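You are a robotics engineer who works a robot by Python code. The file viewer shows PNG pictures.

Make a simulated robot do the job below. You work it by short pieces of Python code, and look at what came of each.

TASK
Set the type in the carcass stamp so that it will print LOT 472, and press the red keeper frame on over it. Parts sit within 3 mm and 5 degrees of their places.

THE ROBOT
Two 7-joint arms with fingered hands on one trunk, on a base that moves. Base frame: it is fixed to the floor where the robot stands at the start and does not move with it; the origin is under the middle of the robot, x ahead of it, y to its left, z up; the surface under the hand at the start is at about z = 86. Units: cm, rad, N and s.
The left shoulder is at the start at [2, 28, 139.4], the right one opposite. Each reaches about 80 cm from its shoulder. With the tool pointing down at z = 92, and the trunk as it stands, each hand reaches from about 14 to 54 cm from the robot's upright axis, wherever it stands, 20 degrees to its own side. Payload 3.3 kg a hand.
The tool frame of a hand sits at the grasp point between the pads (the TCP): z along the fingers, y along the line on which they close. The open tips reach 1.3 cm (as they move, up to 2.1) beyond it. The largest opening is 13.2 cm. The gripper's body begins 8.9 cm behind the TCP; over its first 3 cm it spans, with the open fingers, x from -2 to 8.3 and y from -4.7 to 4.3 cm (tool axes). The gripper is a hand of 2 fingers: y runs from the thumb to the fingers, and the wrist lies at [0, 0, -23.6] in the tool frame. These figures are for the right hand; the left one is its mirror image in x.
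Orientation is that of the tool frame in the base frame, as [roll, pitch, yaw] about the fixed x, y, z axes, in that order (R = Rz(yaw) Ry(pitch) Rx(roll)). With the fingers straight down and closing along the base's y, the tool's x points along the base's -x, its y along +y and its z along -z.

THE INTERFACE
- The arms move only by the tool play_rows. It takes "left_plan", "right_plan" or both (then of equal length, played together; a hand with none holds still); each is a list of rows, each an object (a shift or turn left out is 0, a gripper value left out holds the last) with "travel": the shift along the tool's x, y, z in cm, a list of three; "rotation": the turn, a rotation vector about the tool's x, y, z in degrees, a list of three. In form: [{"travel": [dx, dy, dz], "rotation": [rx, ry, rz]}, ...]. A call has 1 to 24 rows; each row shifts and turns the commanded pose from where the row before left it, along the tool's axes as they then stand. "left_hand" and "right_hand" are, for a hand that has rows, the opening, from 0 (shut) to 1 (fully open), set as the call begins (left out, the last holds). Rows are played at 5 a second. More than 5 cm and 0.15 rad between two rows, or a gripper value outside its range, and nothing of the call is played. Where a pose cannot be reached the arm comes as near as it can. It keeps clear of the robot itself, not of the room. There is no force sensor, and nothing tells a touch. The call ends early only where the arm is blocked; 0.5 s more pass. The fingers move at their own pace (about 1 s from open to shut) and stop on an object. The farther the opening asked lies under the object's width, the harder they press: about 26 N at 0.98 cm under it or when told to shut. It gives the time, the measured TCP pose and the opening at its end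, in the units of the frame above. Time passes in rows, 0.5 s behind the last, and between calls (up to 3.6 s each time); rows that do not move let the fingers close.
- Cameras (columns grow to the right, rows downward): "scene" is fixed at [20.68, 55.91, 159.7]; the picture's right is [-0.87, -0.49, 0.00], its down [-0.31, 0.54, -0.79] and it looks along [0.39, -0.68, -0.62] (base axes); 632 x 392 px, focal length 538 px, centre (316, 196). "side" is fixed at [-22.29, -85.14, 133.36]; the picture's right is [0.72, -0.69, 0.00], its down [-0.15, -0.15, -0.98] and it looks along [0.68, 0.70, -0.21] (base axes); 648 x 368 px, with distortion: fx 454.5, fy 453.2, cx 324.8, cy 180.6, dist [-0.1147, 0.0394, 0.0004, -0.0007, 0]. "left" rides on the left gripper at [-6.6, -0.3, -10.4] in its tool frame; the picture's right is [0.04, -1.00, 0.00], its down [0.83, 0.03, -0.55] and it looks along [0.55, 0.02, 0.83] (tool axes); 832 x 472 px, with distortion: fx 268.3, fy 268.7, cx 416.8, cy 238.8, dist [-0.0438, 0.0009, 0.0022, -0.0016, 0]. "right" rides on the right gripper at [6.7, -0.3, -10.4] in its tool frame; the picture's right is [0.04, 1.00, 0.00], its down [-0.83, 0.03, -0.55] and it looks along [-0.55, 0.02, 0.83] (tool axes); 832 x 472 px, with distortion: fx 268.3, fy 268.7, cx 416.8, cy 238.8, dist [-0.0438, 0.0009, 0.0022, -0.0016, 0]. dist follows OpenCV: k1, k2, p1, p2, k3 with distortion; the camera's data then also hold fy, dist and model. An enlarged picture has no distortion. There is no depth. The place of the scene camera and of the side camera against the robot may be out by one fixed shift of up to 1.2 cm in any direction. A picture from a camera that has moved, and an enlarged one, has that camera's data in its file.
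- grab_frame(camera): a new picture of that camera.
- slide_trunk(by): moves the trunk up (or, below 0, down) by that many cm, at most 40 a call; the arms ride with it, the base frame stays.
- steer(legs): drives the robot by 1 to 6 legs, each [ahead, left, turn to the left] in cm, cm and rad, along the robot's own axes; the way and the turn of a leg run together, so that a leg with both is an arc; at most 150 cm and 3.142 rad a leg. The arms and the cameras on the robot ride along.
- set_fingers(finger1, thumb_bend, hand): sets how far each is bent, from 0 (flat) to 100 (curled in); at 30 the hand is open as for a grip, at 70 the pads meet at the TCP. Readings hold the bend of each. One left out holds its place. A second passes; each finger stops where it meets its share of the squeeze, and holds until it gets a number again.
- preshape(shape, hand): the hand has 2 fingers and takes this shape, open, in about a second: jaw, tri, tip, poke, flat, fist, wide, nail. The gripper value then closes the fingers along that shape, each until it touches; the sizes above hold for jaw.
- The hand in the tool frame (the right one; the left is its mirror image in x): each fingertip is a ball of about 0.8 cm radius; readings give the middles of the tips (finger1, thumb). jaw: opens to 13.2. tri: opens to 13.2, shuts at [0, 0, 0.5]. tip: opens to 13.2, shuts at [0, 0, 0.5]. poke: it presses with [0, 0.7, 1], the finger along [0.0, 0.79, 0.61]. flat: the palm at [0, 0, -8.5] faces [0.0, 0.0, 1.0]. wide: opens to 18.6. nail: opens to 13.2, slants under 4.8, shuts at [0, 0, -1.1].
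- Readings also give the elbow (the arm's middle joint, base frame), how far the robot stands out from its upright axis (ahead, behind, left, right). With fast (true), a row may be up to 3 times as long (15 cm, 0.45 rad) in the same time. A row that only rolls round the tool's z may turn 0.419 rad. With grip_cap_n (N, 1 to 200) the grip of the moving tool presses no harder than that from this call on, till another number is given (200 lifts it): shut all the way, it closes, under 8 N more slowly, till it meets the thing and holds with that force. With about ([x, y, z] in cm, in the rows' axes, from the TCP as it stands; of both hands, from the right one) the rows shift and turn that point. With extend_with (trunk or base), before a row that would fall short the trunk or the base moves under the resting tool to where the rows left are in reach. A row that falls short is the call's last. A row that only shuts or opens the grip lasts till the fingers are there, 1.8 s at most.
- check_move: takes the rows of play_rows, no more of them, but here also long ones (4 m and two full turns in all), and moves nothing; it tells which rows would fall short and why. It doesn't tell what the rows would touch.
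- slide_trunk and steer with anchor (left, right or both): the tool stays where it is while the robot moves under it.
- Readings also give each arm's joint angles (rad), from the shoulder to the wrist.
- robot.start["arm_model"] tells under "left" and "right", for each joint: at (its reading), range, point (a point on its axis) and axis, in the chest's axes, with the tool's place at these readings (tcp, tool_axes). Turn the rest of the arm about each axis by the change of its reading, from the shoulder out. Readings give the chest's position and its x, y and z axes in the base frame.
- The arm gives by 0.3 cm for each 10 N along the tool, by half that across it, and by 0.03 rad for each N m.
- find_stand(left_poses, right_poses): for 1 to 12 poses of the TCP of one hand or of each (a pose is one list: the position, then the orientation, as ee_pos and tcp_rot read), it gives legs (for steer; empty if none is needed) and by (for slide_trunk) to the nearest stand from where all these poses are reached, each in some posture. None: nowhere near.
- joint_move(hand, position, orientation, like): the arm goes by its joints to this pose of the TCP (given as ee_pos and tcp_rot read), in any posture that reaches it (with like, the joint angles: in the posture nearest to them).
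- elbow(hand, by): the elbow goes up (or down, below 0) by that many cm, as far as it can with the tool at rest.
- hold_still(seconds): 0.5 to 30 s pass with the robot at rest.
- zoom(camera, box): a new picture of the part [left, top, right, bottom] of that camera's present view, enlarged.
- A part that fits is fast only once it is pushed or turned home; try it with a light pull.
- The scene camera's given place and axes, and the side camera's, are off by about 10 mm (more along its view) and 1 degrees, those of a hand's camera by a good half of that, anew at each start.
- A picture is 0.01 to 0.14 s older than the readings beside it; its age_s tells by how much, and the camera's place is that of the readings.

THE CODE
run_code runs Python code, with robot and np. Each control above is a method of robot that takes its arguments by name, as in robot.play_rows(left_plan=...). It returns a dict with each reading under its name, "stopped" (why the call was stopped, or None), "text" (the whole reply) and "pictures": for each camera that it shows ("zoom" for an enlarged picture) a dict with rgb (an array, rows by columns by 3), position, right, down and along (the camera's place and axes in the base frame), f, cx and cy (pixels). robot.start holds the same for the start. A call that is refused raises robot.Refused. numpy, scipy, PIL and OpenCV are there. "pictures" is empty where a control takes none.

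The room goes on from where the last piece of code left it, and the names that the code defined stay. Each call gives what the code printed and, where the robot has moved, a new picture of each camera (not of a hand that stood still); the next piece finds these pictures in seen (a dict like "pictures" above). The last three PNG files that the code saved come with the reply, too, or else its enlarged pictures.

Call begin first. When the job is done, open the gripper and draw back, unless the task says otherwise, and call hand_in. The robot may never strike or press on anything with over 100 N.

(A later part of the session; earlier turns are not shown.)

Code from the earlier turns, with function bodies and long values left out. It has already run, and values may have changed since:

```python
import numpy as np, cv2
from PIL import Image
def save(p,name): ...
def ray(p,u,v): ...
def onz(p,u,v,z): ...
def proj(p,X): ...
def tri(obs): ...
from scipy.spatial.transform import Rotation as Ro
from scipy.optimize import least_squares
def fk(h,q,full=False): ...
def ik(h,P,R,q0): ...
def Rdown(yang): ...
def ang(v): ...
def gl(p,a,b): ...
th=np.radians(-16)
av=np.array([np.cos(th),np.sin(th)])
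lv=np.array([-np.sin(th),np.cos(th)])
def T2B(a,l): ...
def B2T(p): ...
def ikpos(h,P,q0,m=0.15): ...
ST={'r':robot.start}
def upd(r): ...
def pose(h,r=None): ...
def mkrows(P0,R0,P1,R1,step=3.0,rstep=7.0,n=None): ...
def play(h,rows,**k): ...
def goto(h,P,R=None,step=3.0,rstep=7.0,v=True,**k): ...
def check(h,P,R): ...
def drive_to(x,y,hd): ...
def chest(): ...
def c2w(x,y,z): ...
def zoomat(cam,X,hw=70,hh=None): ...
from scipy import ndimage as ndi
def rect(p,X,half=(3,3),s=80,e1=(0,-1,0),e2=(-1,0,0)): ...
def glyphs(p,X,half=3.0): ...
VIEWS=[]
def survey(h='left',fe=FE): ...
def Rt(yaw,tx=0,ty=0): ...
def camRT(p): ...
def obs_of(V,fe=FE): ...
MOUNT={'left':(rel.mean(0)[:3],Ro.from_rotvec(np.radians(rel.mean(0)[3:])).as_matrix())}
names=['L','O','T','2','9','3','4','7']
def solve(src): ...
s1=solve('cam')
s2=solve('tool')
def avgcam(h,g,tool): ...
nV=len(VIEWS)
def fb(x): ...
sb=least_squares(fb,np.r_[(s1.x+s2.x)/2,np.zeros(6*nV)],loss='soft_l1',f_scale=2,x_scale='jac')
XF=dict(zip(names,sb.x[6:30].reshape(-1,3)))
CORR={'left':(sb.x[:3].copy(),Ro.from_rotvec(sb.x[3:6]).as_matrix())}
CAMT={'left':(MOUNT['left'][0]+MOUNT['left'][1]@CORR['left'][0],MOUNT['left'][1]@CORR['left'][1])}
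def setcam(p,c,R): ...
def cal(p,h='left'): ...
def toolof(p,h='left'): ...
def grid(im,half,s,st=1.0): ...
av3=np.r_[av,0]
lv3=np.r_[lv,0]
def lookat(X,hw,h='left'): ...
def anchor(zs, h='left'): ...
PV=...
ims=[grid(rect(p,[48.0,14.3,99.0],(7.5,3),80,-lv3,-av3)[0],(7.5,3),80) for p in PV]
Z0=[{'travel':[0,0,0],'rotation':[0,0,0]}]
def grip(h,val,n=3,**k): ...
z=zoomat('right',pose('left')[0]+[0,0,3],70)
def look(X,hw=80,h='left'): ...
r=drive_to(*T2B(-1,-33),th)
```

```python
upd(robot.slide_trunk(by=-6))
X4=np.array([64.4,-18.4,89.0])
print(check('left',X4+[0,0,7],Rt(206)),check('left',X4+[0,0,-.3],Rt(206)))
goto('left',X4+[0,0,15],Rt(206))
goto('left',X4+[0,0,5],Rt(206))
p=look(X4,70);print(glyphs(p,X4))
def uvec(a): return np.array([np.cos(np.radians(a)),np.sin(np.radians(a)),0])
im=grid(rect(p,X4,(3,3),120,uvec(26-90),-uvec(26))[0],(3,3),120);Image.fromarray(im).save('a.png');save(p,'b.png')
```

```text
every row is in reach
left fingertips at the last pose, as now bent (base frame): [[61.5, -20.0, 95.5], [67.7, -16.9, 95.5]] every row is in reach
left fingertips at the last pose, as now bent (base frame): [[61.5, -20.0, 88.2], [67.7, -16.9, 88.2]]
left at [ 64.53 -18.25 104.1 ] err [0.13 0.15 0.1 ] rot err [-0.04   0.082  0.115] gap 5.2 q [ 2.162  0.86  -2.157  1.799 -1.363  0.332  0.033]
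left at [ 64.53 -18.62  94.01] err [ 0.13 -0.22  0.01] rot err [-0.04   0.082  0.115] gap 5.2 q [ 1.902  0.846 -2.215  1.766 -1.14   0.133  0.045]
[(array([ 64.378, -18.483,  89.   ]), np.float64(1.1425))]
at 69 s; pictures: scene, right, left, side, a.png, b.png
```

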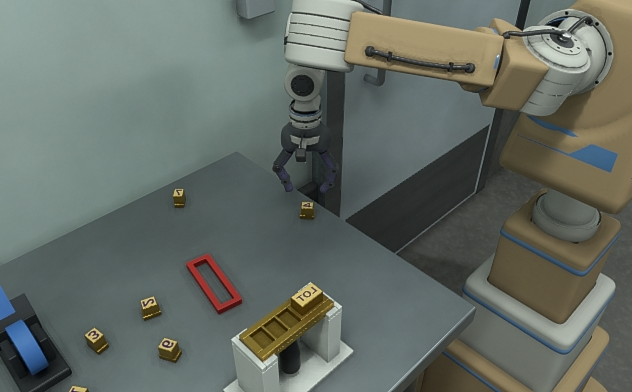

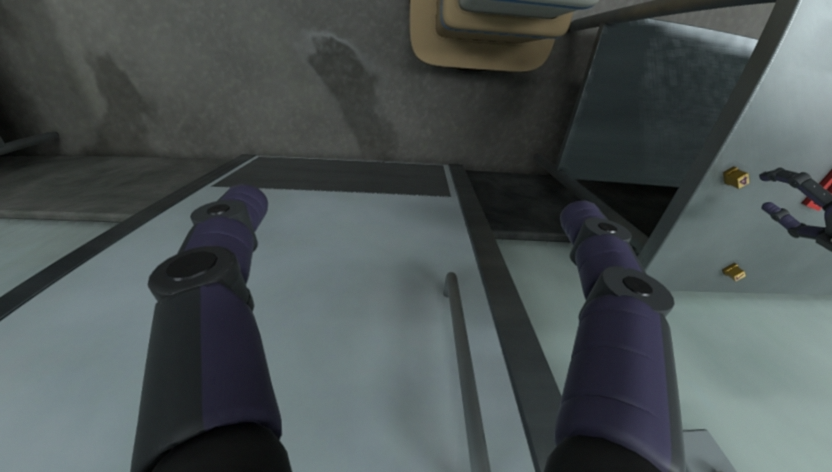

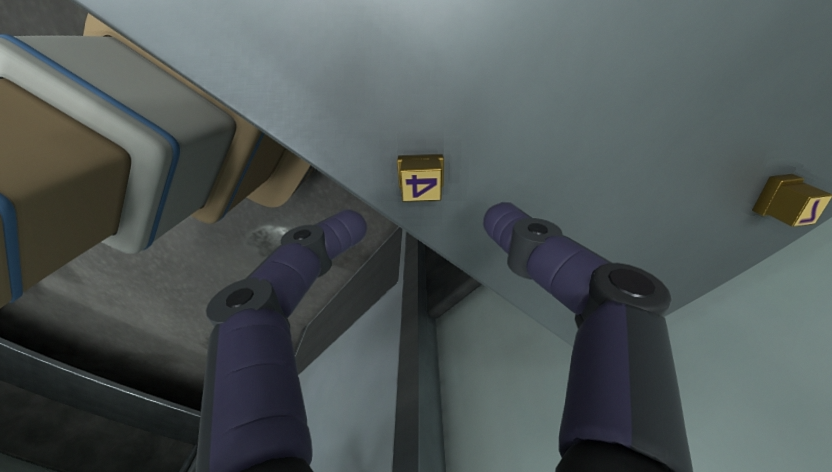

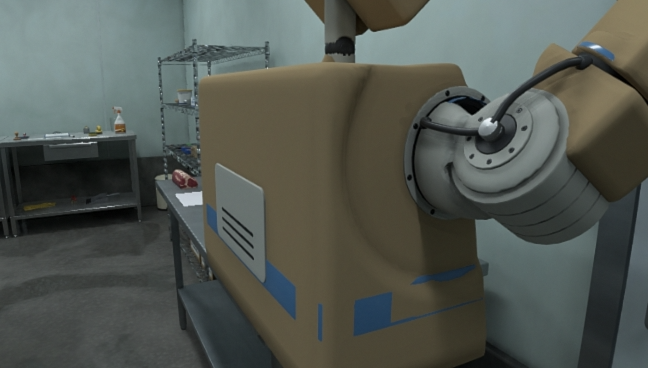

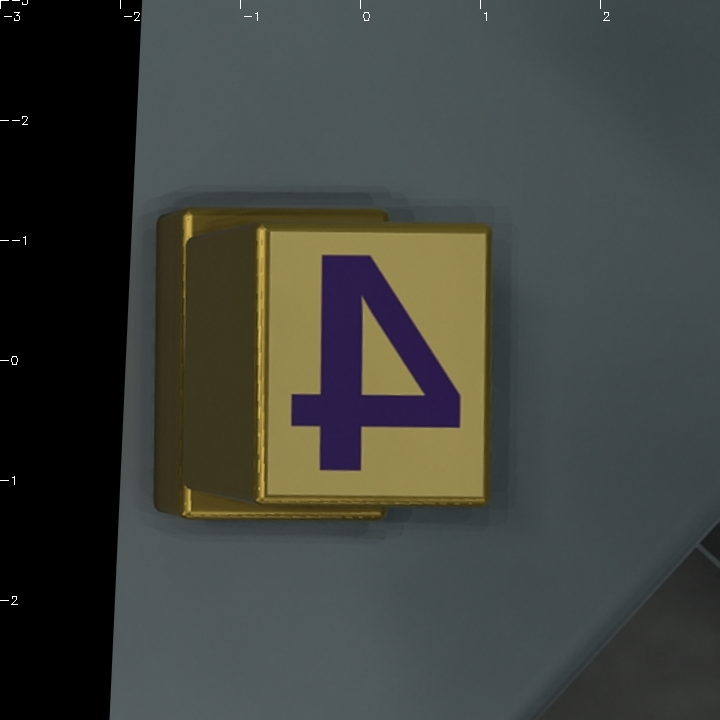

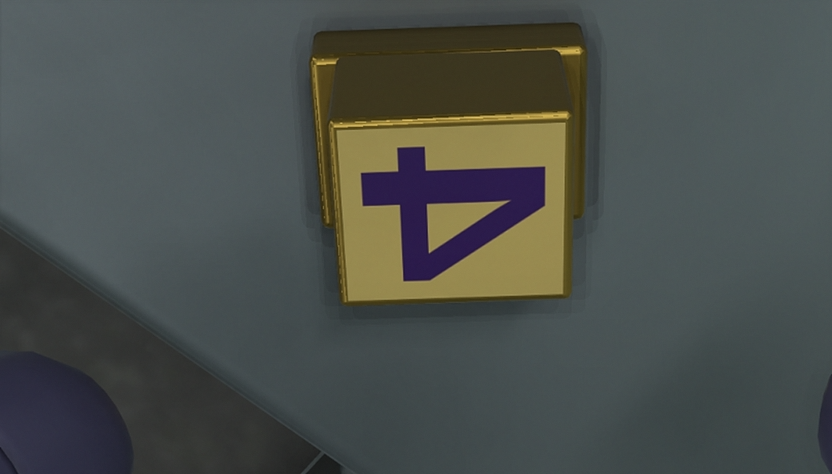

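```python
def Rpiece(up): 
    u=uvec(up);return np.stack([np.cross(u,[0,0,1.]),u,[0,0,1.]],1)   # x right, y glyph-up, z up
def face_corners(p,X,Rq,dims=(1.81,2.2),win=0.28,dbg=None):
    s=150;half=(dims[0]/2+0.6,dims[1]/2+0.6)
    im,W=rect(p,X,half,s,Rq[:,0],-Rq[:,1]);f=cv2.GaussianBlur(im.astype(np.float32),(0,0),1.2)
    B=f[...,2];H,Wd=B.shape
    fc=np.median(f[H//2-150:H//2+150,Wd//2-120:Wd//2+120].reshape(-1,3),0)
    d=np.linalg.norm((f-fc)*[.6,.6,1.4],axis=2)
    m=d<0.22*np.linalg.norm(fc*[.6,.6,1.4])
    m=ndi.binary_opening(m,iterations=3);lab,n=ndi.label(m)
    k=np.argmax(ndi.sum(m,lab,range(1,n+1)))+1;m=ndi.binary_fill_holes(lab==k)
    ys,xs=np.nonzero(m);x0,x1=np.percentile(xs,[12,88]).astype(int);y0,y1=np.percentile(ys,[12,88]).astype(int)
    def rf(t,v):
        t=np.array(t,float);v=np.array(v,float);c=np.polyfit(t,v,1)
        for _ in range(4):
            e=np.abs(np.polyval(c,t)-v);g=e<max(1.0,np.percentile(e,70));c=np.polyfit(t[g],v[g],1)
        return c
    yy=np.arange(y0,y1);xx=np.arange(x0,x1)
    L=rf(yy+.5,[np.nonzero(m[y])[0][0] for y in yy]);Rr=rf(yy+.5,[np.nonzero(m[y])[0][-1]+1 for y in yy])
    T=rf(xx+.5,[np.nonzero(m[:,x])[0][0] for x in xx]);Bo=rf(xx+.5,[np.nonzero(m[:,x])[0][-1]+1 for x in xx])
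    cs=[]
    for v_,h_ in [(L,T),(Rr,T),(Rr,Bo),(L,Bo)]:
        y=(h_[0]*v_[1]+h_[1])/(1-h_[0]*v_[0]);cs.append((v_[0]*y+v_[1],y))
    cs=np.array(cs)
    if dbg:
        o=im.copy();cv2.polylines(o,[np.round((cs-.5)*16).astype(np.int32)],True,(255,0,0),1,cv2.LINE_AA,4);Image.fromarray(o).save(dbg)
    return np.array([X+(c[0]/s-half[0])*Rq[:,0]-(c[1]/s-half[1])*Rq[:,1] for c in cs])
def face_flat(p,X,up,dbg=None,dims=(1.81,2.2)):
    c=face_corners(p,np.array(X,float),Rpiece(up),dims,dbg=dbg)
    u=(c[0]+c[1]-c[2]-c[3])/2;r=(c[1]+c[2]-c[0]-c[3])/2
    print('face centre',c.mean(0),'up',round(ang(u),2),round(ang(r)+90,2),'dims',round(np.linalg.norm(r),3),round(np.linalg.norm(u),3))
    return c.mean(0),ang(u/np.linalg.norm(u)+np.cross([0,0,1.],r/np.linalg.norm(r)))
c4,u4=face_flat(p,X4,26,'a.png')
print(toolof(p))
goto('left',c4+[0,0,2.0],Rt(u4+180),step=1.5)
p=look(c4,70);c4,u4=face_flat(p,c4,u4);print(toolof(p))
goto('left',c4+[0,0,-0.25],Rt(u4+180),step=1)
p=look(c4,75);c4,u4=face_flat(p,c4,u4,'c.png');Pt,Rtt=toolof(p);print(Pt,Rtt.T@(c4-Pt),ang(Rtt[:,1]));save(p,'b.png')
```

```text
face centre [ 64.431 -18.539  89.   ] up 25.43 25.47 dims 1.795 2.192
(array([ 64.528, -18.568,  93.88 ]), array([[ 0.44 , -0.898, -0.002],
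       [-0.898, -0.44 , -0.001],
       [ 0.   ,  0.003, -1.   ]]))
left at [ 64.35 -18.52  90.94] err [-0.081  0.019 -0.06 ] rot err [ 0.246  0.015 -0.366] gap 5.2 q [ 1.827  0.84  -2.203  1.747 -1.105  0.082  0.023]
face centre [ 64.468 -18.416  89.   ] up 25.43 25.45 dims 1.793 2.187
(array([ 64.381, -18.551,  90.999]), array([[ 0.423, -0.906, -0.001],
       [-0.906, -0.423,  0.005],
       [-0.004, -0.001, -1.   ]]))
left at [ 64.44 -18.25  88.71] err [-0.028  0.166 -0.04 ] rot err [0.015 0.235 0.159] gap 5.2 q [ 1.763  0.833 -2.21   1.7   -1.056  0.058  0.002]
face centre [ 64.369 -18.502  89.   ] up 25.44 25.47 dims 1.799 2.2
[ 64.428 -18.362  88.771] [ 0.1    0.115 -0.228] -154.40285751206355
at 71 s; pictures: scene, left, side, a.png, c.png, b.png
```

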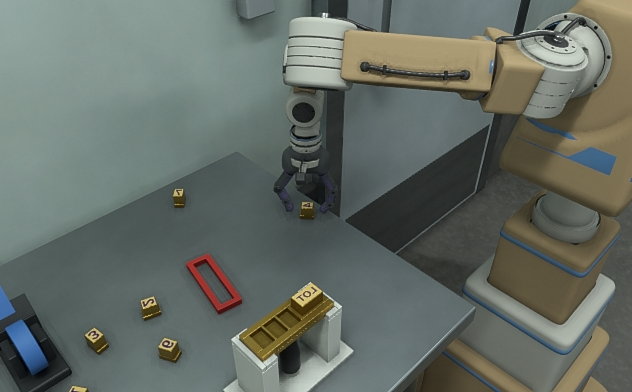

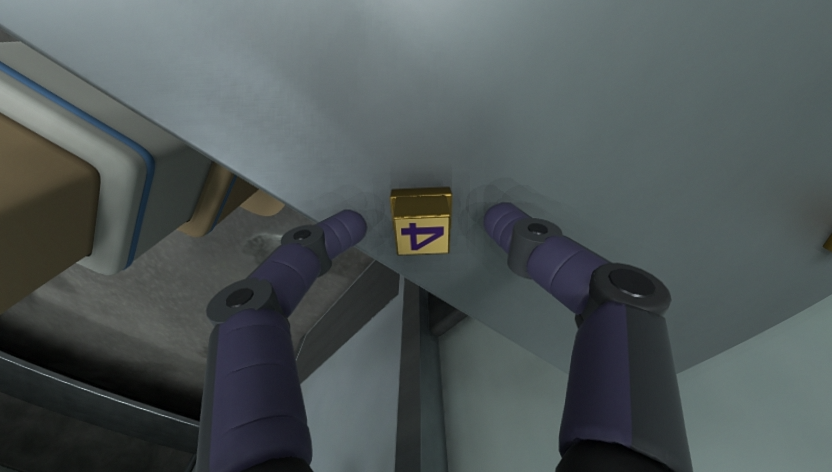

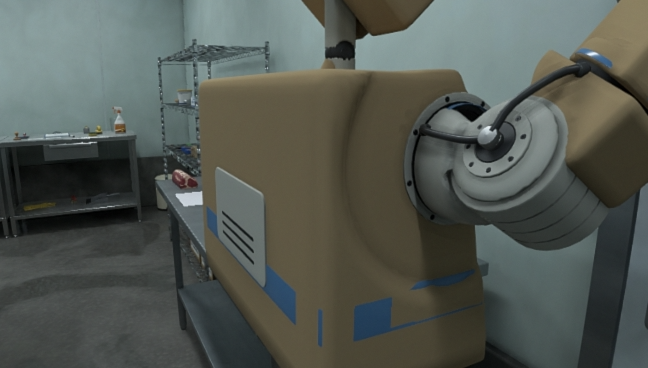

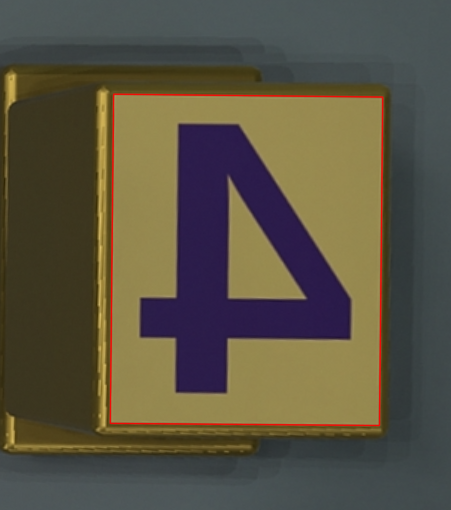

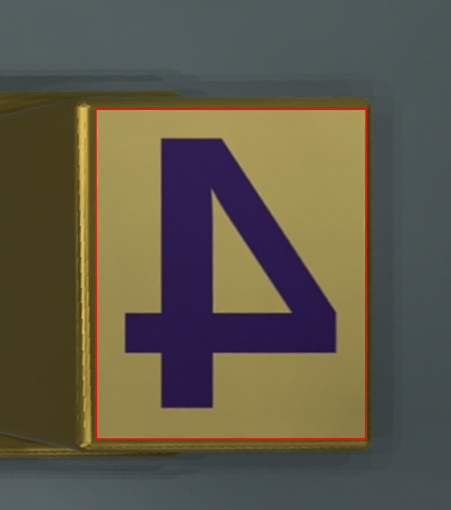

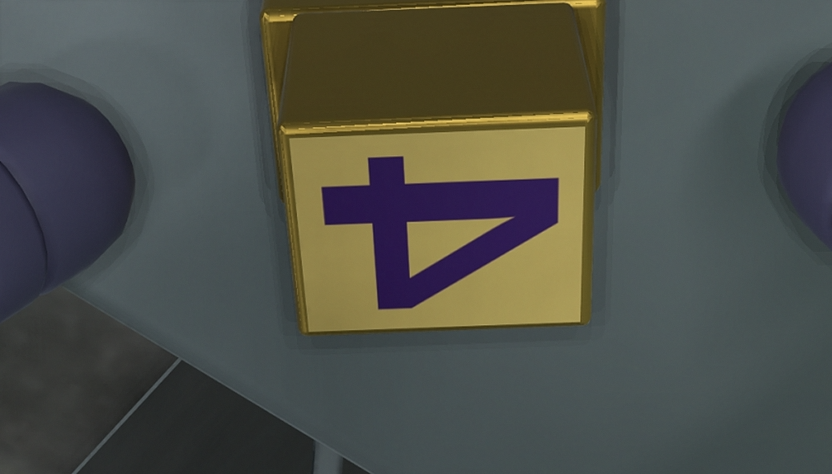

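```python
def rel(h,d=(0,0,0),rot=(0,0,0),n=1,pad=0,**k):
    rows=[{'travel':[float(x)/n for x in d],'rotation':[float(x)/n for x in rot]}]*n+Z0*pad
    return play(h,rows,**k)
CORN=np.array([[-.9,1.1,0],[.9,1.1,0],[.9,-1.1,0],[-.9,-1.1,0]])
HOLD={}
def toolpic(p,h='left'):
    return setcam(p,*CAMT[h])
def inhand(X=None,Rq=None,dbg=None,h='left'):
    X=HOLD.get('X',np.array([0,0,-.3])) if X is None else X
    Rq=HOLD.get('R',np.diag([1.,-1,-1])) if Rq is None else Rq
    z=robot.zoom(camera=h,box=[342,173,502,264])['pictures']['zoom'];p=toolpic(z,h)
    c=face_corners(p,X,Rq,dbg=dbg);uv=proj(p,c)
    def f(x): return (proj(p,x[:3]+CORN@(Ro.from_rotvec(x[3:]).as_matrix()@np.diag([1.,-1,-1])).T)-uv).ravel()
    s=least_squares(f,np.r_[X,0,0,0]);X=s.x[:3];Rq=Ro.from_rotvec(s.x[3:]).as_matrix()@np.diag([1.,-1,-1])
    print('in hand: face',X,'rot',np.degrees(s.x[3:]),'foot',X-3*Rq[:,2],'res',round(s.fun.std(),2))
    HOLD.update(X=X,R=Rq,p=p);return p
rel('left',(0.1,0.15,0.07),pad=1)
p0=inhand()
grip('left',0.25);grip('left',0.0,n=6,grip_cap_n=20)
p1=inhand()
rel('left',(0,0,-3),n=4)
p2=inhand();print(ST['r']['left_finger_gap'])
save(p0,'a.png');save(p1,'b.png');save(p2,'c.png')
```

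```text
in hand: face [-0.057 -0.053 -0.249] rot [-0.006  0.048  0.17 ] foot [-0.055 -0.053  2.751] res 0.35
gap 3.24 [[-0.04, 2.39, 0.51], [0.04, -2.52, 0.47]] [60.0, 60.0]
gap 1.9 [[0.05, 1.65, 0.5], [0.01, -1.7, 0.41]] [65.0, 64.0]
in hand: face [-0.061  0.006 -0.327] rot [ 1.013 -0.008  0.088] foot [-0.061 -0.047  2.673] res 0.28
in hand: face [-0.061  0.006 -0.327] rot [0.977 0.032 0.068] foot [-0.059 -0.045  2.673] res 0.31
1.9
at 76 s; pictures: scene, left, side, a.png, b.png, c.png
```

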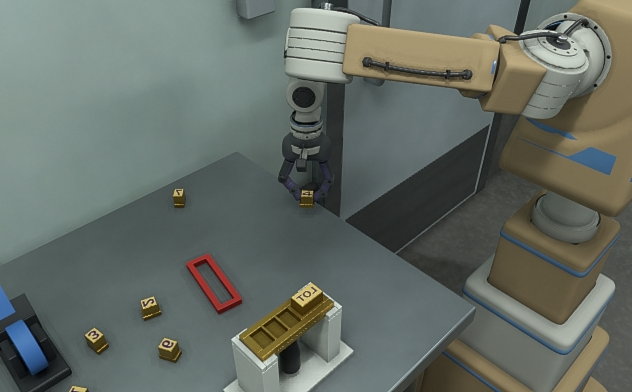

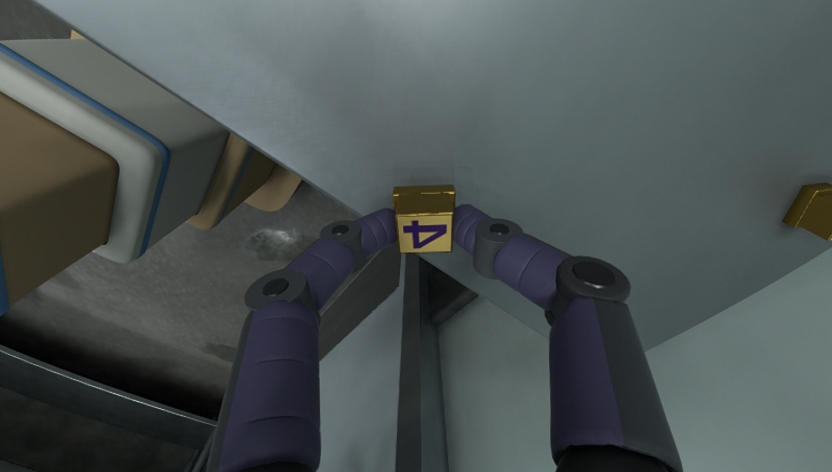

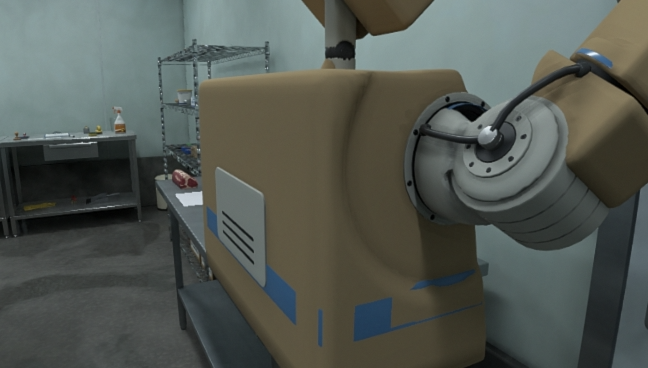

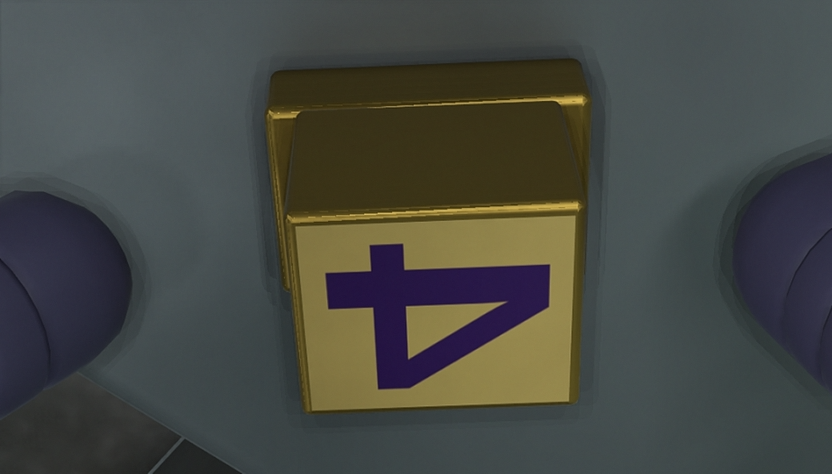

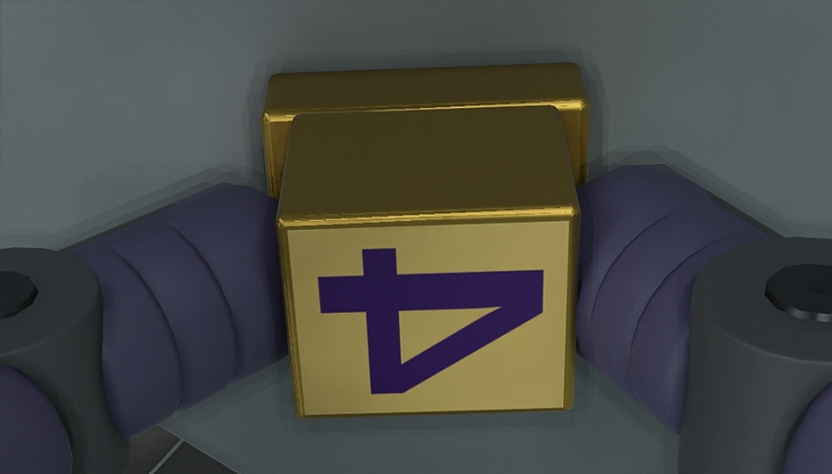

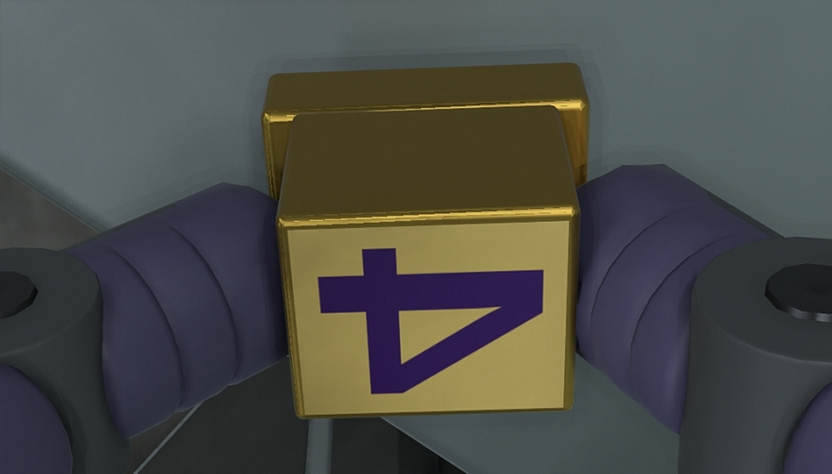

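```python
P,R=pose('left');goto('left',[P[0],P[1],107],R)
S_UP=-16.3
S_O=np.array([48.0,14.3,99.0])+0.47*lv3+0.04*av3   # middle of the stamp's plate
def pocket(i): return S_O+Rpiece(S_UP)[:,0]*(0.13-2.4*i)
print(S_O,[pocket(i) for i in range(3)])
print(check('left',pocket(0)+[0,0,9],Rt(164)))
pc,Rc=chest()
for dz in [0,6,12]:
  for zz in [9,1.7]:
    q,e=ik('left',Rc.T@(pocket(0)+[0,0,zz-dz]-pc),Rc.T@Rt(164),np.array(ST['r']['left_joint angles'])+[0,0,0,0,0,0,-1.5]);print(dz,zz,q,e)
```

```text
left at [ 64.16 -18.47 107.01] err [-0.19 -0.01  0.01] rot err [-0.308 -0.286 -0.057] gap 1.9 q [ 2.283  0.833 -2.211  1.819 -1.368  0.412  0.037]
[48.168 14.741 99.   ] [array([48.132, 14.616, 99.   ]), array([48.805, 16.92 , 99.   ]), array([49.479, 19.223, 99.   ])]
left hand would fall short: row 4, 5, 6, 7, 8, 9, 10, 11, 12 (row 4: joint 3, 5 at its end (1 is at the shoulder); short by 0.4 cm and 0.0 rad; another posture of the arm reaches the last pose; with extend_with the robot looks for a place from which the rows are in reach)
left fingertips at the last pose, as now bent (base frame): [[46.6, 15.1, 107.5], [49.9, 14.1, 107.6]]
0 9 [ 1.755  1.313 -2.516  0.317 -1.416  0.932 -2.556] 15.161807084967299
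0 1.7 [ 0.965  1.982 -1.123  1.696 -1.416  0.214 -1.783] 0.0007797104723544588
6 9 [ 0.891  2.005 -1.049  1.701 -1.416  0.252 -1.779] 0.000813520809602386
6 1.7 [ 1.423  1.907 -1.574  1.637 -1.416  0.041 -1.834] 0.00039184212726220516
12 9 [ 1.307  1.917 -1.461  1.655 -1.416  0.078 -1.819] 0.0005029079109583068
12 1.7 [ 1.874  1.899 -2.067  1.536 -1.351 -0.087 -1.918] 0.0002301194633224945
at 78 s; pictures: scene, left, side
```

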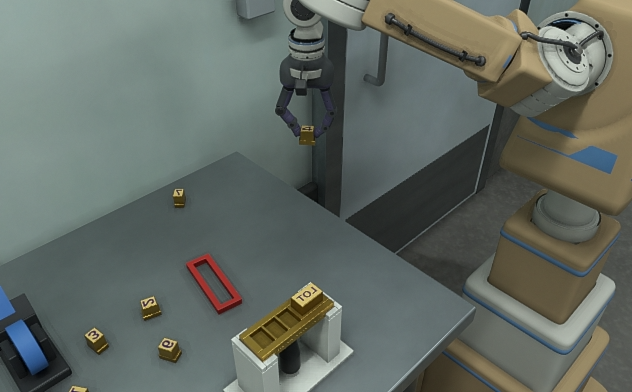

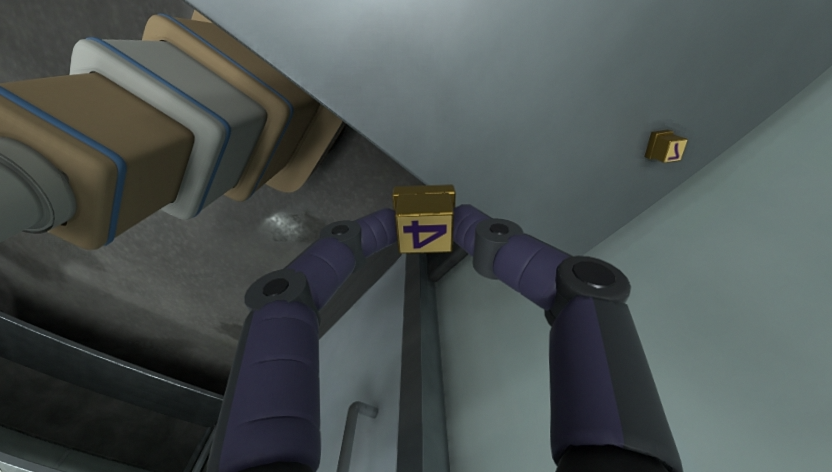

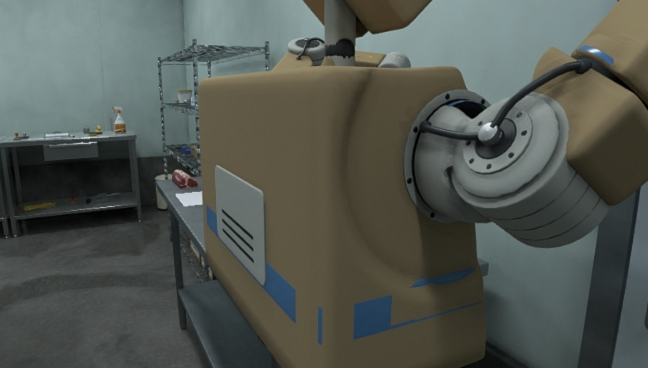

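```python
def to_front():
    drive_to(*T2B(-31.5,-33),th);drive_to(*T2B(-31.5,12),th)
upd(robot.slide_trunk(by=6))
to_front()
def tool_for(Xface,Rw):
    Rtool=Rw@HOLD['R'].T;return Xface-Rtool@HOLD['X'],Rtool
inhand()
goto('left',*tool_for(pocket(0)+[0,0,11],Rpiece(S_UP)))
goto('left',*tool_for(pocket(0)+[0,0,6.5],Rpiece(S_UP)),step=1.5)
p=look(pocket(0)+[0,0,1],130);save(p,'a.png')
```

```text
base [-12.61, -35.52, -0.279] [-31.73  -33.046]
base [0.36, 7.39, -0.286] [-31.09   11.777]
in hand: face [-0.046  0.004 -0.309] rot [0.953 0.342 0.095] foot [-0.028 -0.046  2.69 ] res 0.47
left at [ 48.18  14.38 109.54] err [ 0.062 -0.194 -0.15 ] rot err [ 0.095 -0.089  0.095] gap 1.87 q [ 2.046  0.272 -2.135  1.484 -1.196  0.496 -0.396]
left at [ 48.09  14.65 105.15] err [-0.028  0.076 -0.04 ] rot err [ 0.095 -0.089  0.095] gap 1.87 q [ 1.951  0.283 -2.147  1.499 -1.141  0.401 -0.374]
at 88 s; pictures: scene, right, left, side, a.png
```

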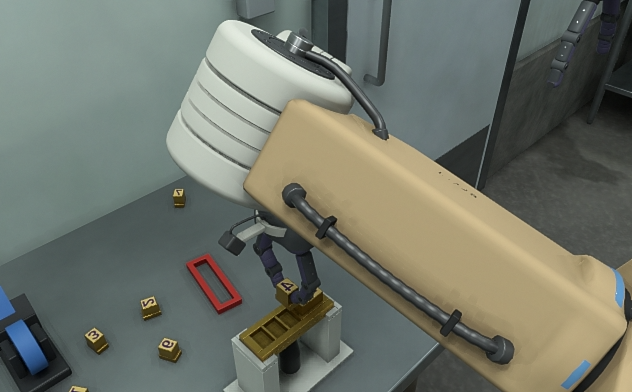

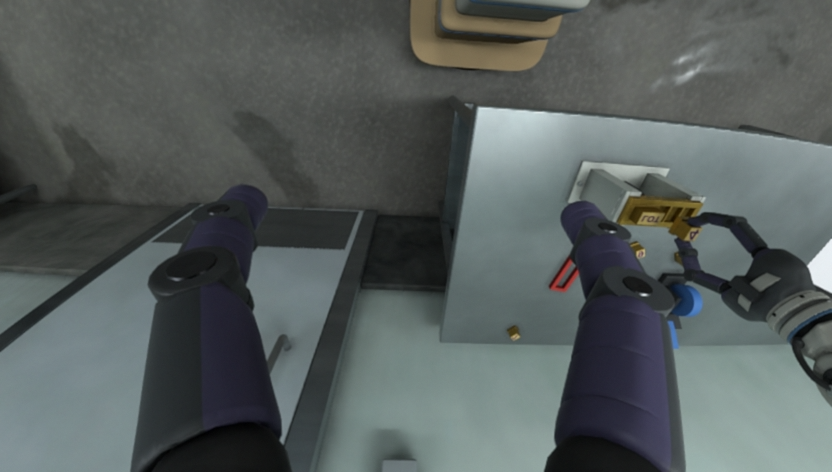

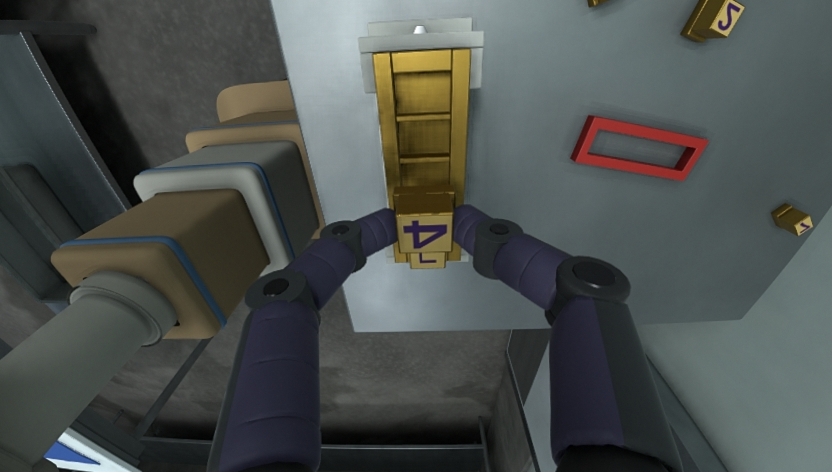

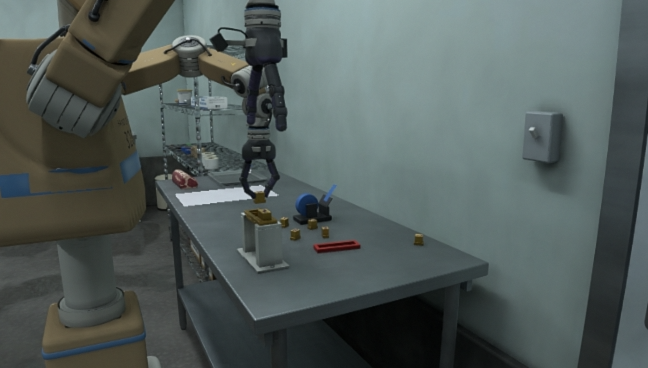

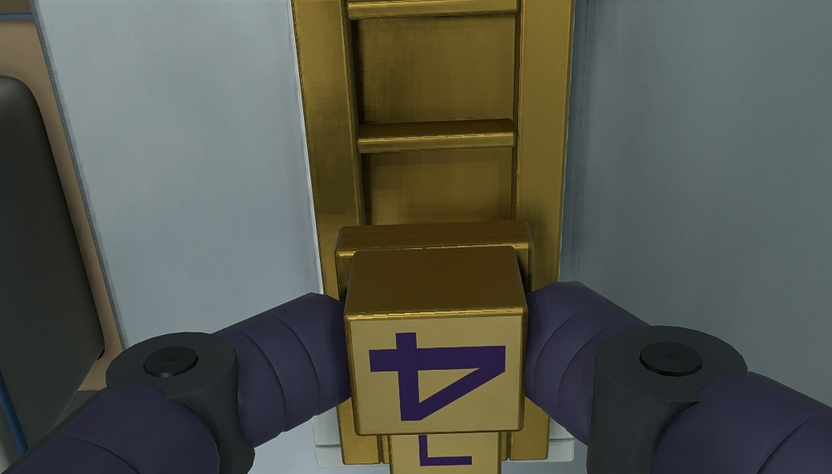

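```python
def line3(im,p,A,B,col):
    uv=proj(p,[A,B])-.5;cv2.line(im,tuple(np.round(uv[0]*16).astype(int)),tuple(np.round(uv[1]*16).astype(int)),col,1,cv2.LINE_AA,4)
def piece_world(p):
    Pt,Rtt=toolof(p);return Pt+Rtt@HOLD['X'],Rtt@HOLD['R']
def stampview(p,cx=-3.2,half=(4.2,2.9),s=130,z=0,piece=True):
    Rs=Rpiece(S_UP);X=S_O+Rs[:,0]*cx+[0,0,z];im,W=rect(p,X,half,s,Rs[:,0],-Rs[:,1]);raw=im.copy()
    def px(x,y): return (int(round(((x-cx+half[0])*s-.5)*16)),int(round(((-y+half[1])*s-.5)*16)))
    def box(x0,x1,y0,y1,col): cv2.polylines(im,[np.array([px(x0,y0),px(x1,y0),px(x1,y1),px(x0,y1)])],True,col,1,cv2.LINE_AA,4)
    box(-6.65,6.65,-2.45,2.45,(0,255,255))
    for i in range(3): box(0.13-2.4*i-1.05,0.13-2.4*i+1.05,-1.54,1.54,(0,255,255))
    if piece:
        Xf,Rw=piece_world(p);c=np.array([[-.98,1.48,-3],[.98,1.48,-3],[.98,-1.48,-3],[-.98,-1.48,-3]])@Rw.T+Xf
        q=(c-S_O)@Rs;cv2.polylines(im,[np.array([px(a,b) for a,b,_ in q])],True,(255,0,0),1,cv2.LINE_AA,4)
        print('foot in stamp frame',q.mean(0),'rot',np.degrees(Ro.from_matrix(Rs.T@Rw).as_rotvec()))
    return im,raw
def zbox(box,h='left'):
    z=robot.zoom(camera=h,box=box)['pictures']['zoom'];z['tool']=pose(h);return cal(z,h)
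goto('left',*tool_for(pocket(0)+[0,0,5.3],Rpiece(S_UP)),step=1.5)
p=zbox([250,20,600,218]);im,raw=stampview(p);Image.fromarray(im).save('a.png')
Image.fromarray(np.vstack([stampview(q,0,(7,2.8),85,piece=False)[0] for q in PV[1:]])).save('b.png')
```

```text
left at [ 48.1   14.53 104.09] err [-0.018 -0.044  0.1  ] rot err [ 0.166 -0.051 -0.535] gap 1.87 q [ 1.927  0.278 -2.154  1.492 -1.127  0.384 -0.382]
foot in stamp frame [ 0.136 -0.038  2.377] rot [-0.016  0.131 -0.518]
at 89 s; pictures: scene, left, side, a.png, b.png
```

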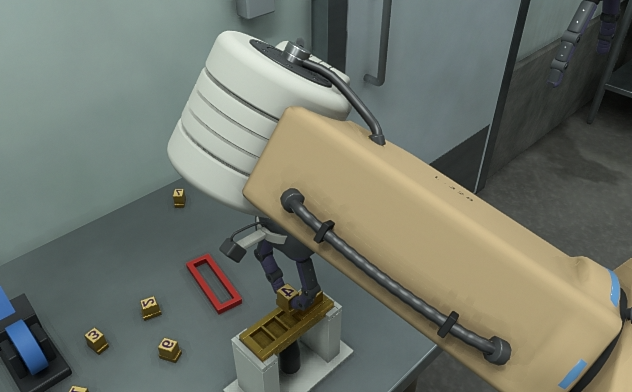

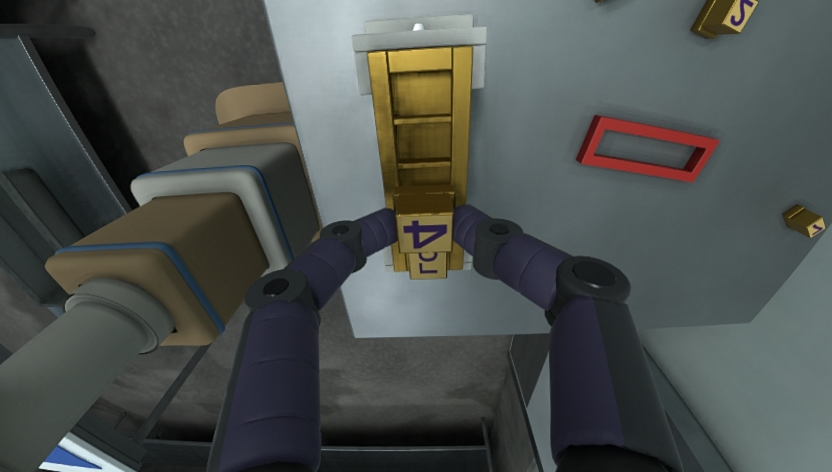

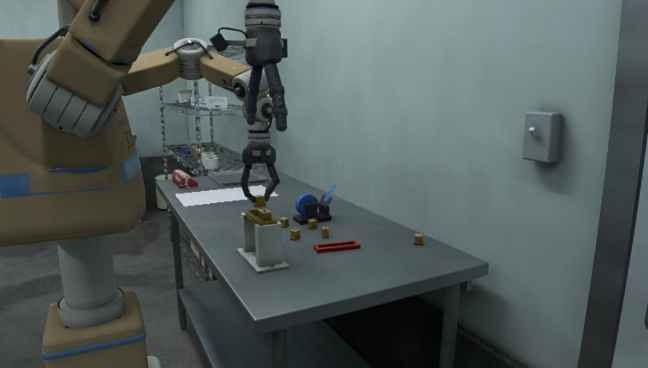

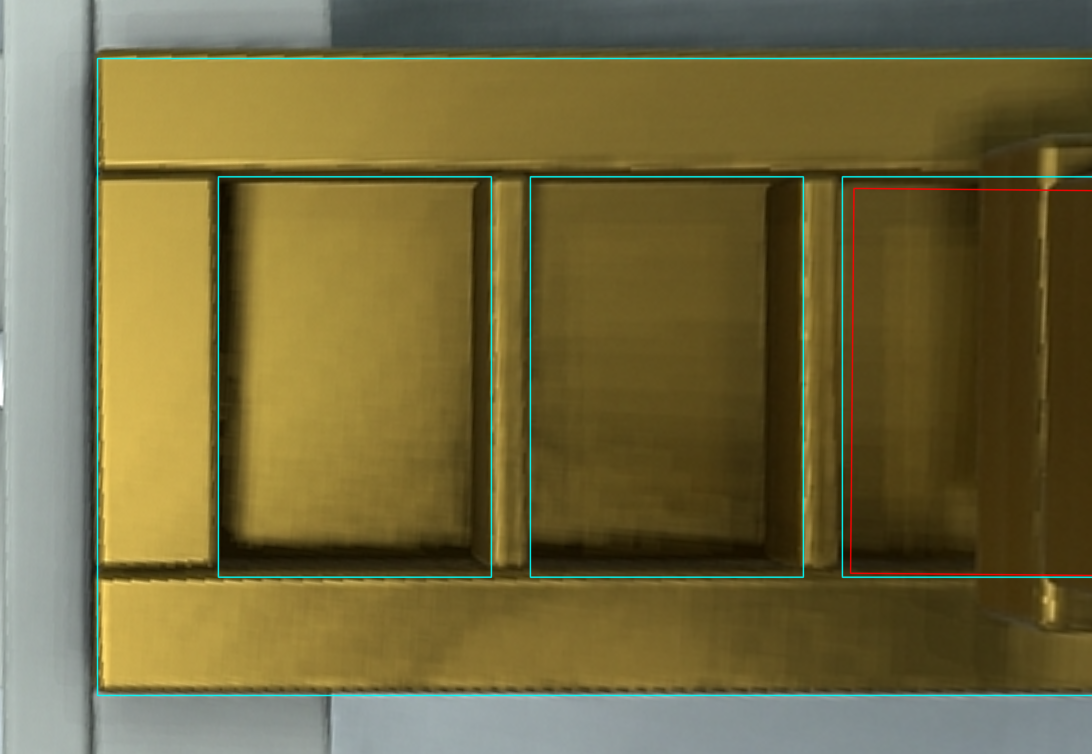

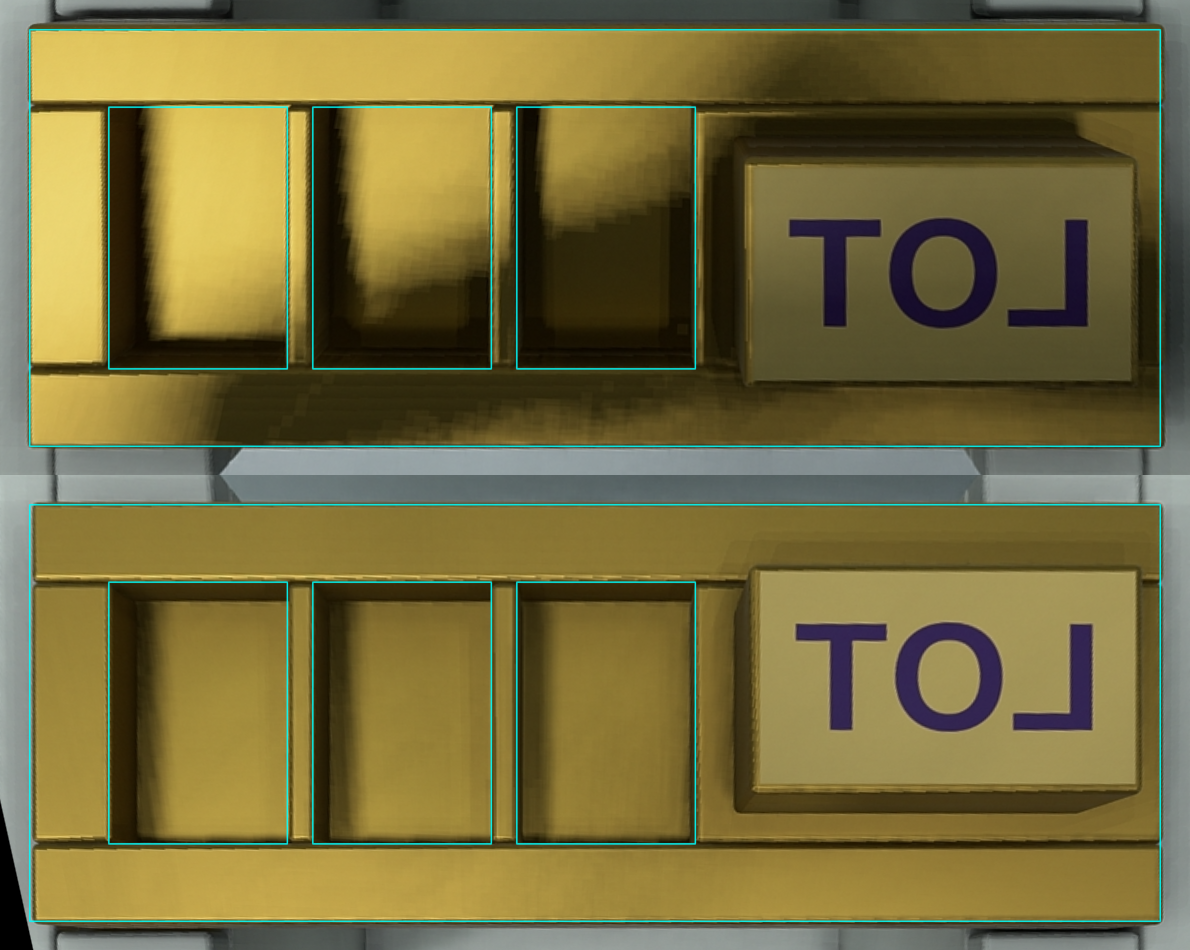

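```python
def reg(p,xr=(-6.2,-1.8),usex=True,W0=4.93):
    Rs=Rpiece(S_UP);s=130;cx=-3.2;half=(4.2,2.9)
    im,_=rect(p,S_O+Rs[:,0]*cx,half,s,Rs[:,0],-Rs[:,1]);f=cv2.GaussianBlur(im.astype(np.float32),(0,0),1.0)
    ch=(f[...,0]-f[...,2])/(f.sum(2)+10)
    def cross(v,t=0.12):
        k=np.argmax(v>t);return k-1+(t-v[k-1])/(v[k]-v[k-1])+.5 if k>0 else np.nan
    xs=np.arange(int((xr[0]-cx+half[0])*s),int((xr[1]-cx+half[0])*s),4);X=(xs+.5)/s-half[0]+cx
    top=np.array([half[1]-cross(ch[:,x])/s for x in xs]);bot=np.array([-half[1]+cross(ch[::-1,x])/s for x in xs])
    g=np.isfinite(top+bot)&(np.abs(top-bot-np.nanmedian(top-bot))<0.05)
    c=np.polyfit(X[g],(top+bot)[g]/2,1);w=np.mean((top-bot)[g])
    xe=np.nanmedian([cross(ch[y])/s-half[0]+cx for y in range(100,650,5)])
    print('reg: y at -4: %.3f yaw %.2f width %.3f end %.3f'%(np.polyval(c,-4),np.degrees(c[0]),w,xe))
    cam,Rc_=camRT(p);cl=(cam-S_O)@Rs
    k=W0/w; k=1+(k-1)*0.5
    # move the camera so that the seen stamp falls on the model
    ym=np.polyval(c,-4)
    Rz=Ro.from_euler('z',-c[0]).as_matrix();piv=np.array([-4,ym,0])
    cl2=Rz@(cl-piv)*k+[-4,0,0]
    if usex: cl2[0]+=-6.66-((xe+4)*k-4)
    return setcam(p,S_O+Rs@cl2,Rs@Rz@Rs.T@Rc_)
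def foot_err(p,i):
    Xf,Rw=piece_world(p);Rs=Rpiece(S_UP);return (Xf-3*Rw[:,2]-pocket(i))@Rs,Ro.from_matrix(Rs.T@Rw).as_rotvec()
def correct(p,i,zt,rot=True,gain=1.0,n=2):
    e,rv=foot_err(p,i);Rs=Rpiece(S_UP);Pt,Rtt=toolof(p);d=Rs@np.array([-e[0]*gain,-e[1]*gain,zt-e[2]])
    rr=-Rtt.T@Rs@rv*gain if rot else np.zeros(3)
    foot=HOLD['X']-3*HOLD['R'][:,2]
    dt=Rtt.T@d-np.cross(rr,foot)
    print('err',e,np.degrees(rv),'-> move',dt,np.degrees(rr))
    return rel('left',dt,np.degrees(rr),n=n,pad=1)
BOX=[250,20,600,218]
q=reg(p);reg(q);correct(q,0,0.45,n=3)
inhand();p=zbox(BOX);q=reg(p);im,raw=stampview(q);Image.fromarray(im).save('a.png');print(foot_err(q,0))
save(zoomat('scene',pocket(0),35),'b.png');save(HOLD['p'],'c.png')
```

```text
reg: y at -4: 0.047 yaw 0.01 width 4.938 end -6.682
reg: y at -4: -0.000 yaw 0.00 width 4.934 end -6.660
err [ 0.027 -0.085  2.366] [-0.016  0.131 -0.523] -> move [-0.018 -0.117  1.914] [ 0.012  0.14  -0.521]
in hand: face [-0.072 -0.005 -0.347] rot [ 1.125  0.308 -0.011] foot [-0.056 -0.064  2.653] res 0.13
reg: y at -4: -0.069 yaw 0.05 width 4.948 end -6.645
foot in stamp frame [ 0.099 -0.101  0.524] rot [0.13  0.125 0.091]
(array([-0.031, -0.101,  0.524]), array([0.002, 0.002, 0.002]))
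at 90 s; pictures: scene, left, side, a.png, b.png, c.png
```

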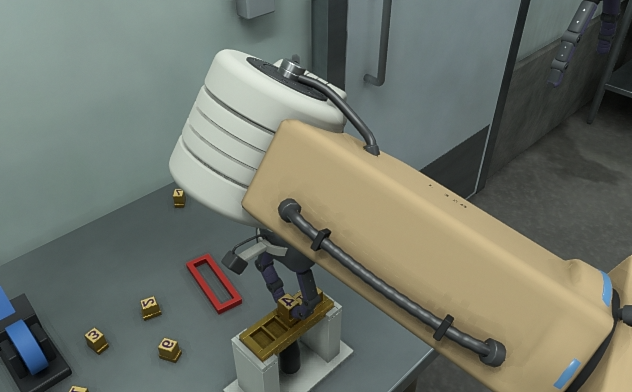

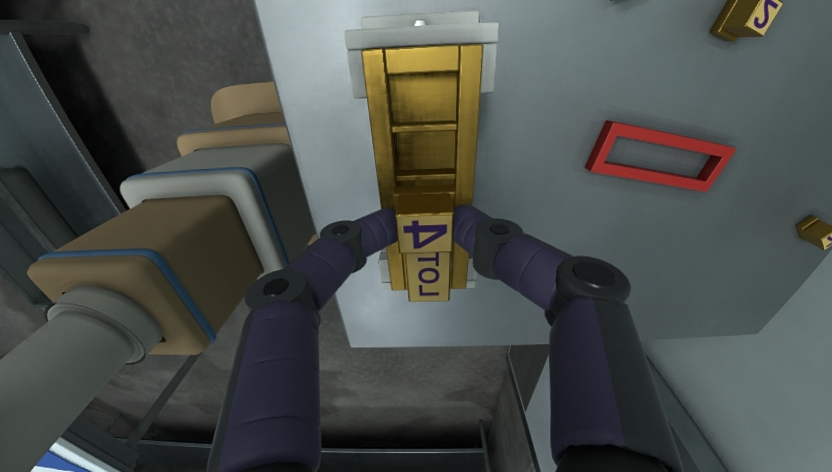

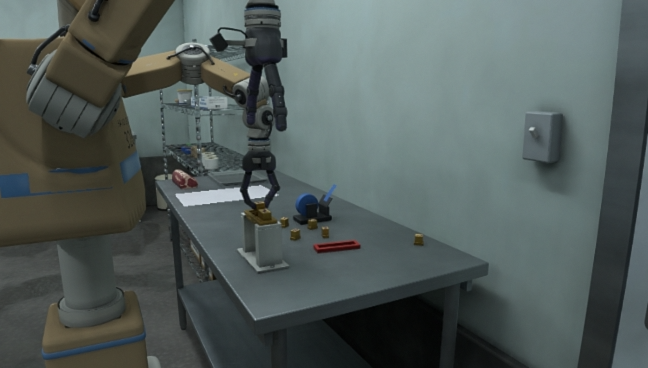

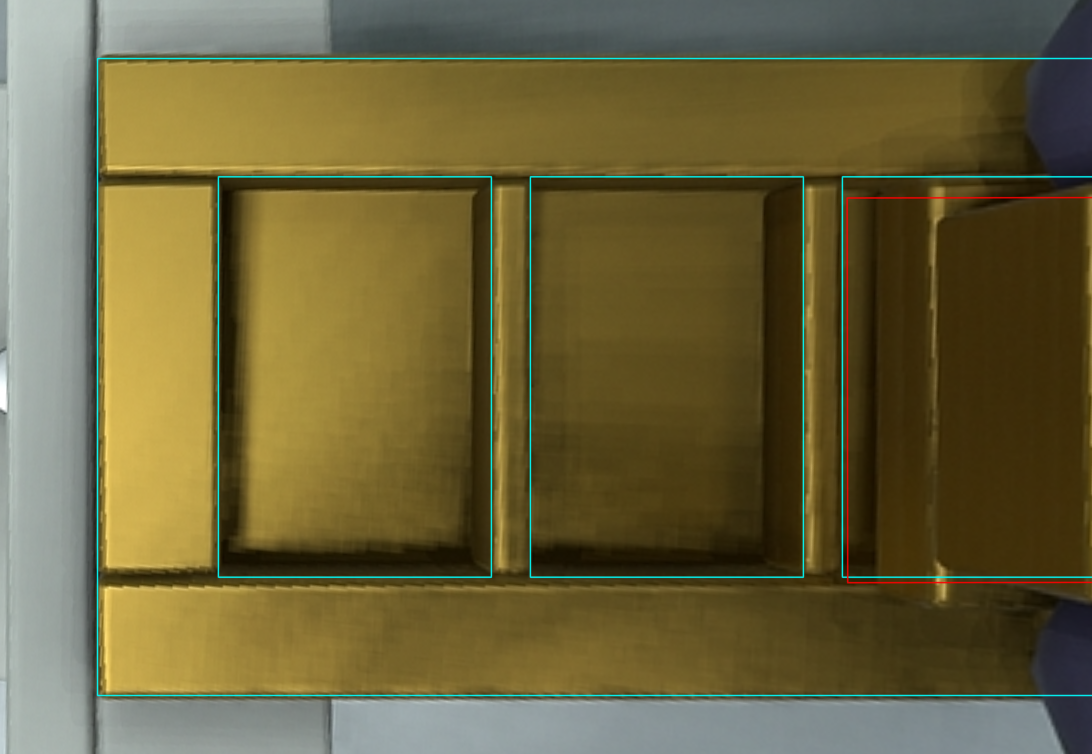

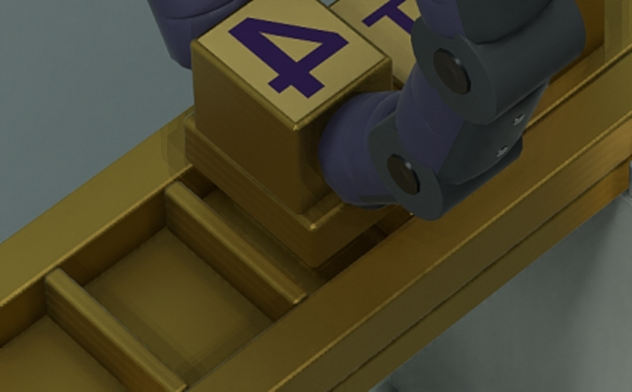

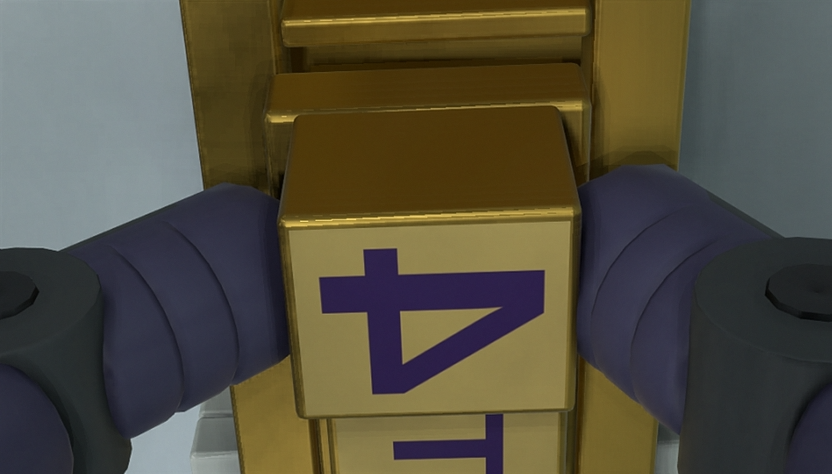

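```python
for it in range(5):
    e,rv=foot_err(q,0)
    if it>0 and max(abs(e[0]),abs(e[1]))<0.03 and abs(rv[2])<0.01: break
    correct(q,0,0.25,rot=abs(rv[2])>0.008,n=1)
    p=zbox(BOX);q=reg(p);print('   ',foot_err(q,0),pose('left')[0])
im,raw=stampview(q);Image.fromarray(im).save('a.png')
```

```text
err [-0.031 -0.101  0.524] [0.13  0.125 0.091] -> move [ 0.034 -0.106  0.272] [0. 0. 0.]
reg: y at -4: -0.066 yaw -0.02 width 4.986 end -6.673
    (array([0.001, 0.026, 0.393]), array([0.002, 0.002, 0.001])) [ 48.08  14.54 102.06]
foot in stamp frame [0.131 0.026 0.393] rot [0.105 0.096 0.059]
at 90 s; pictures: scene, side, a.png
```

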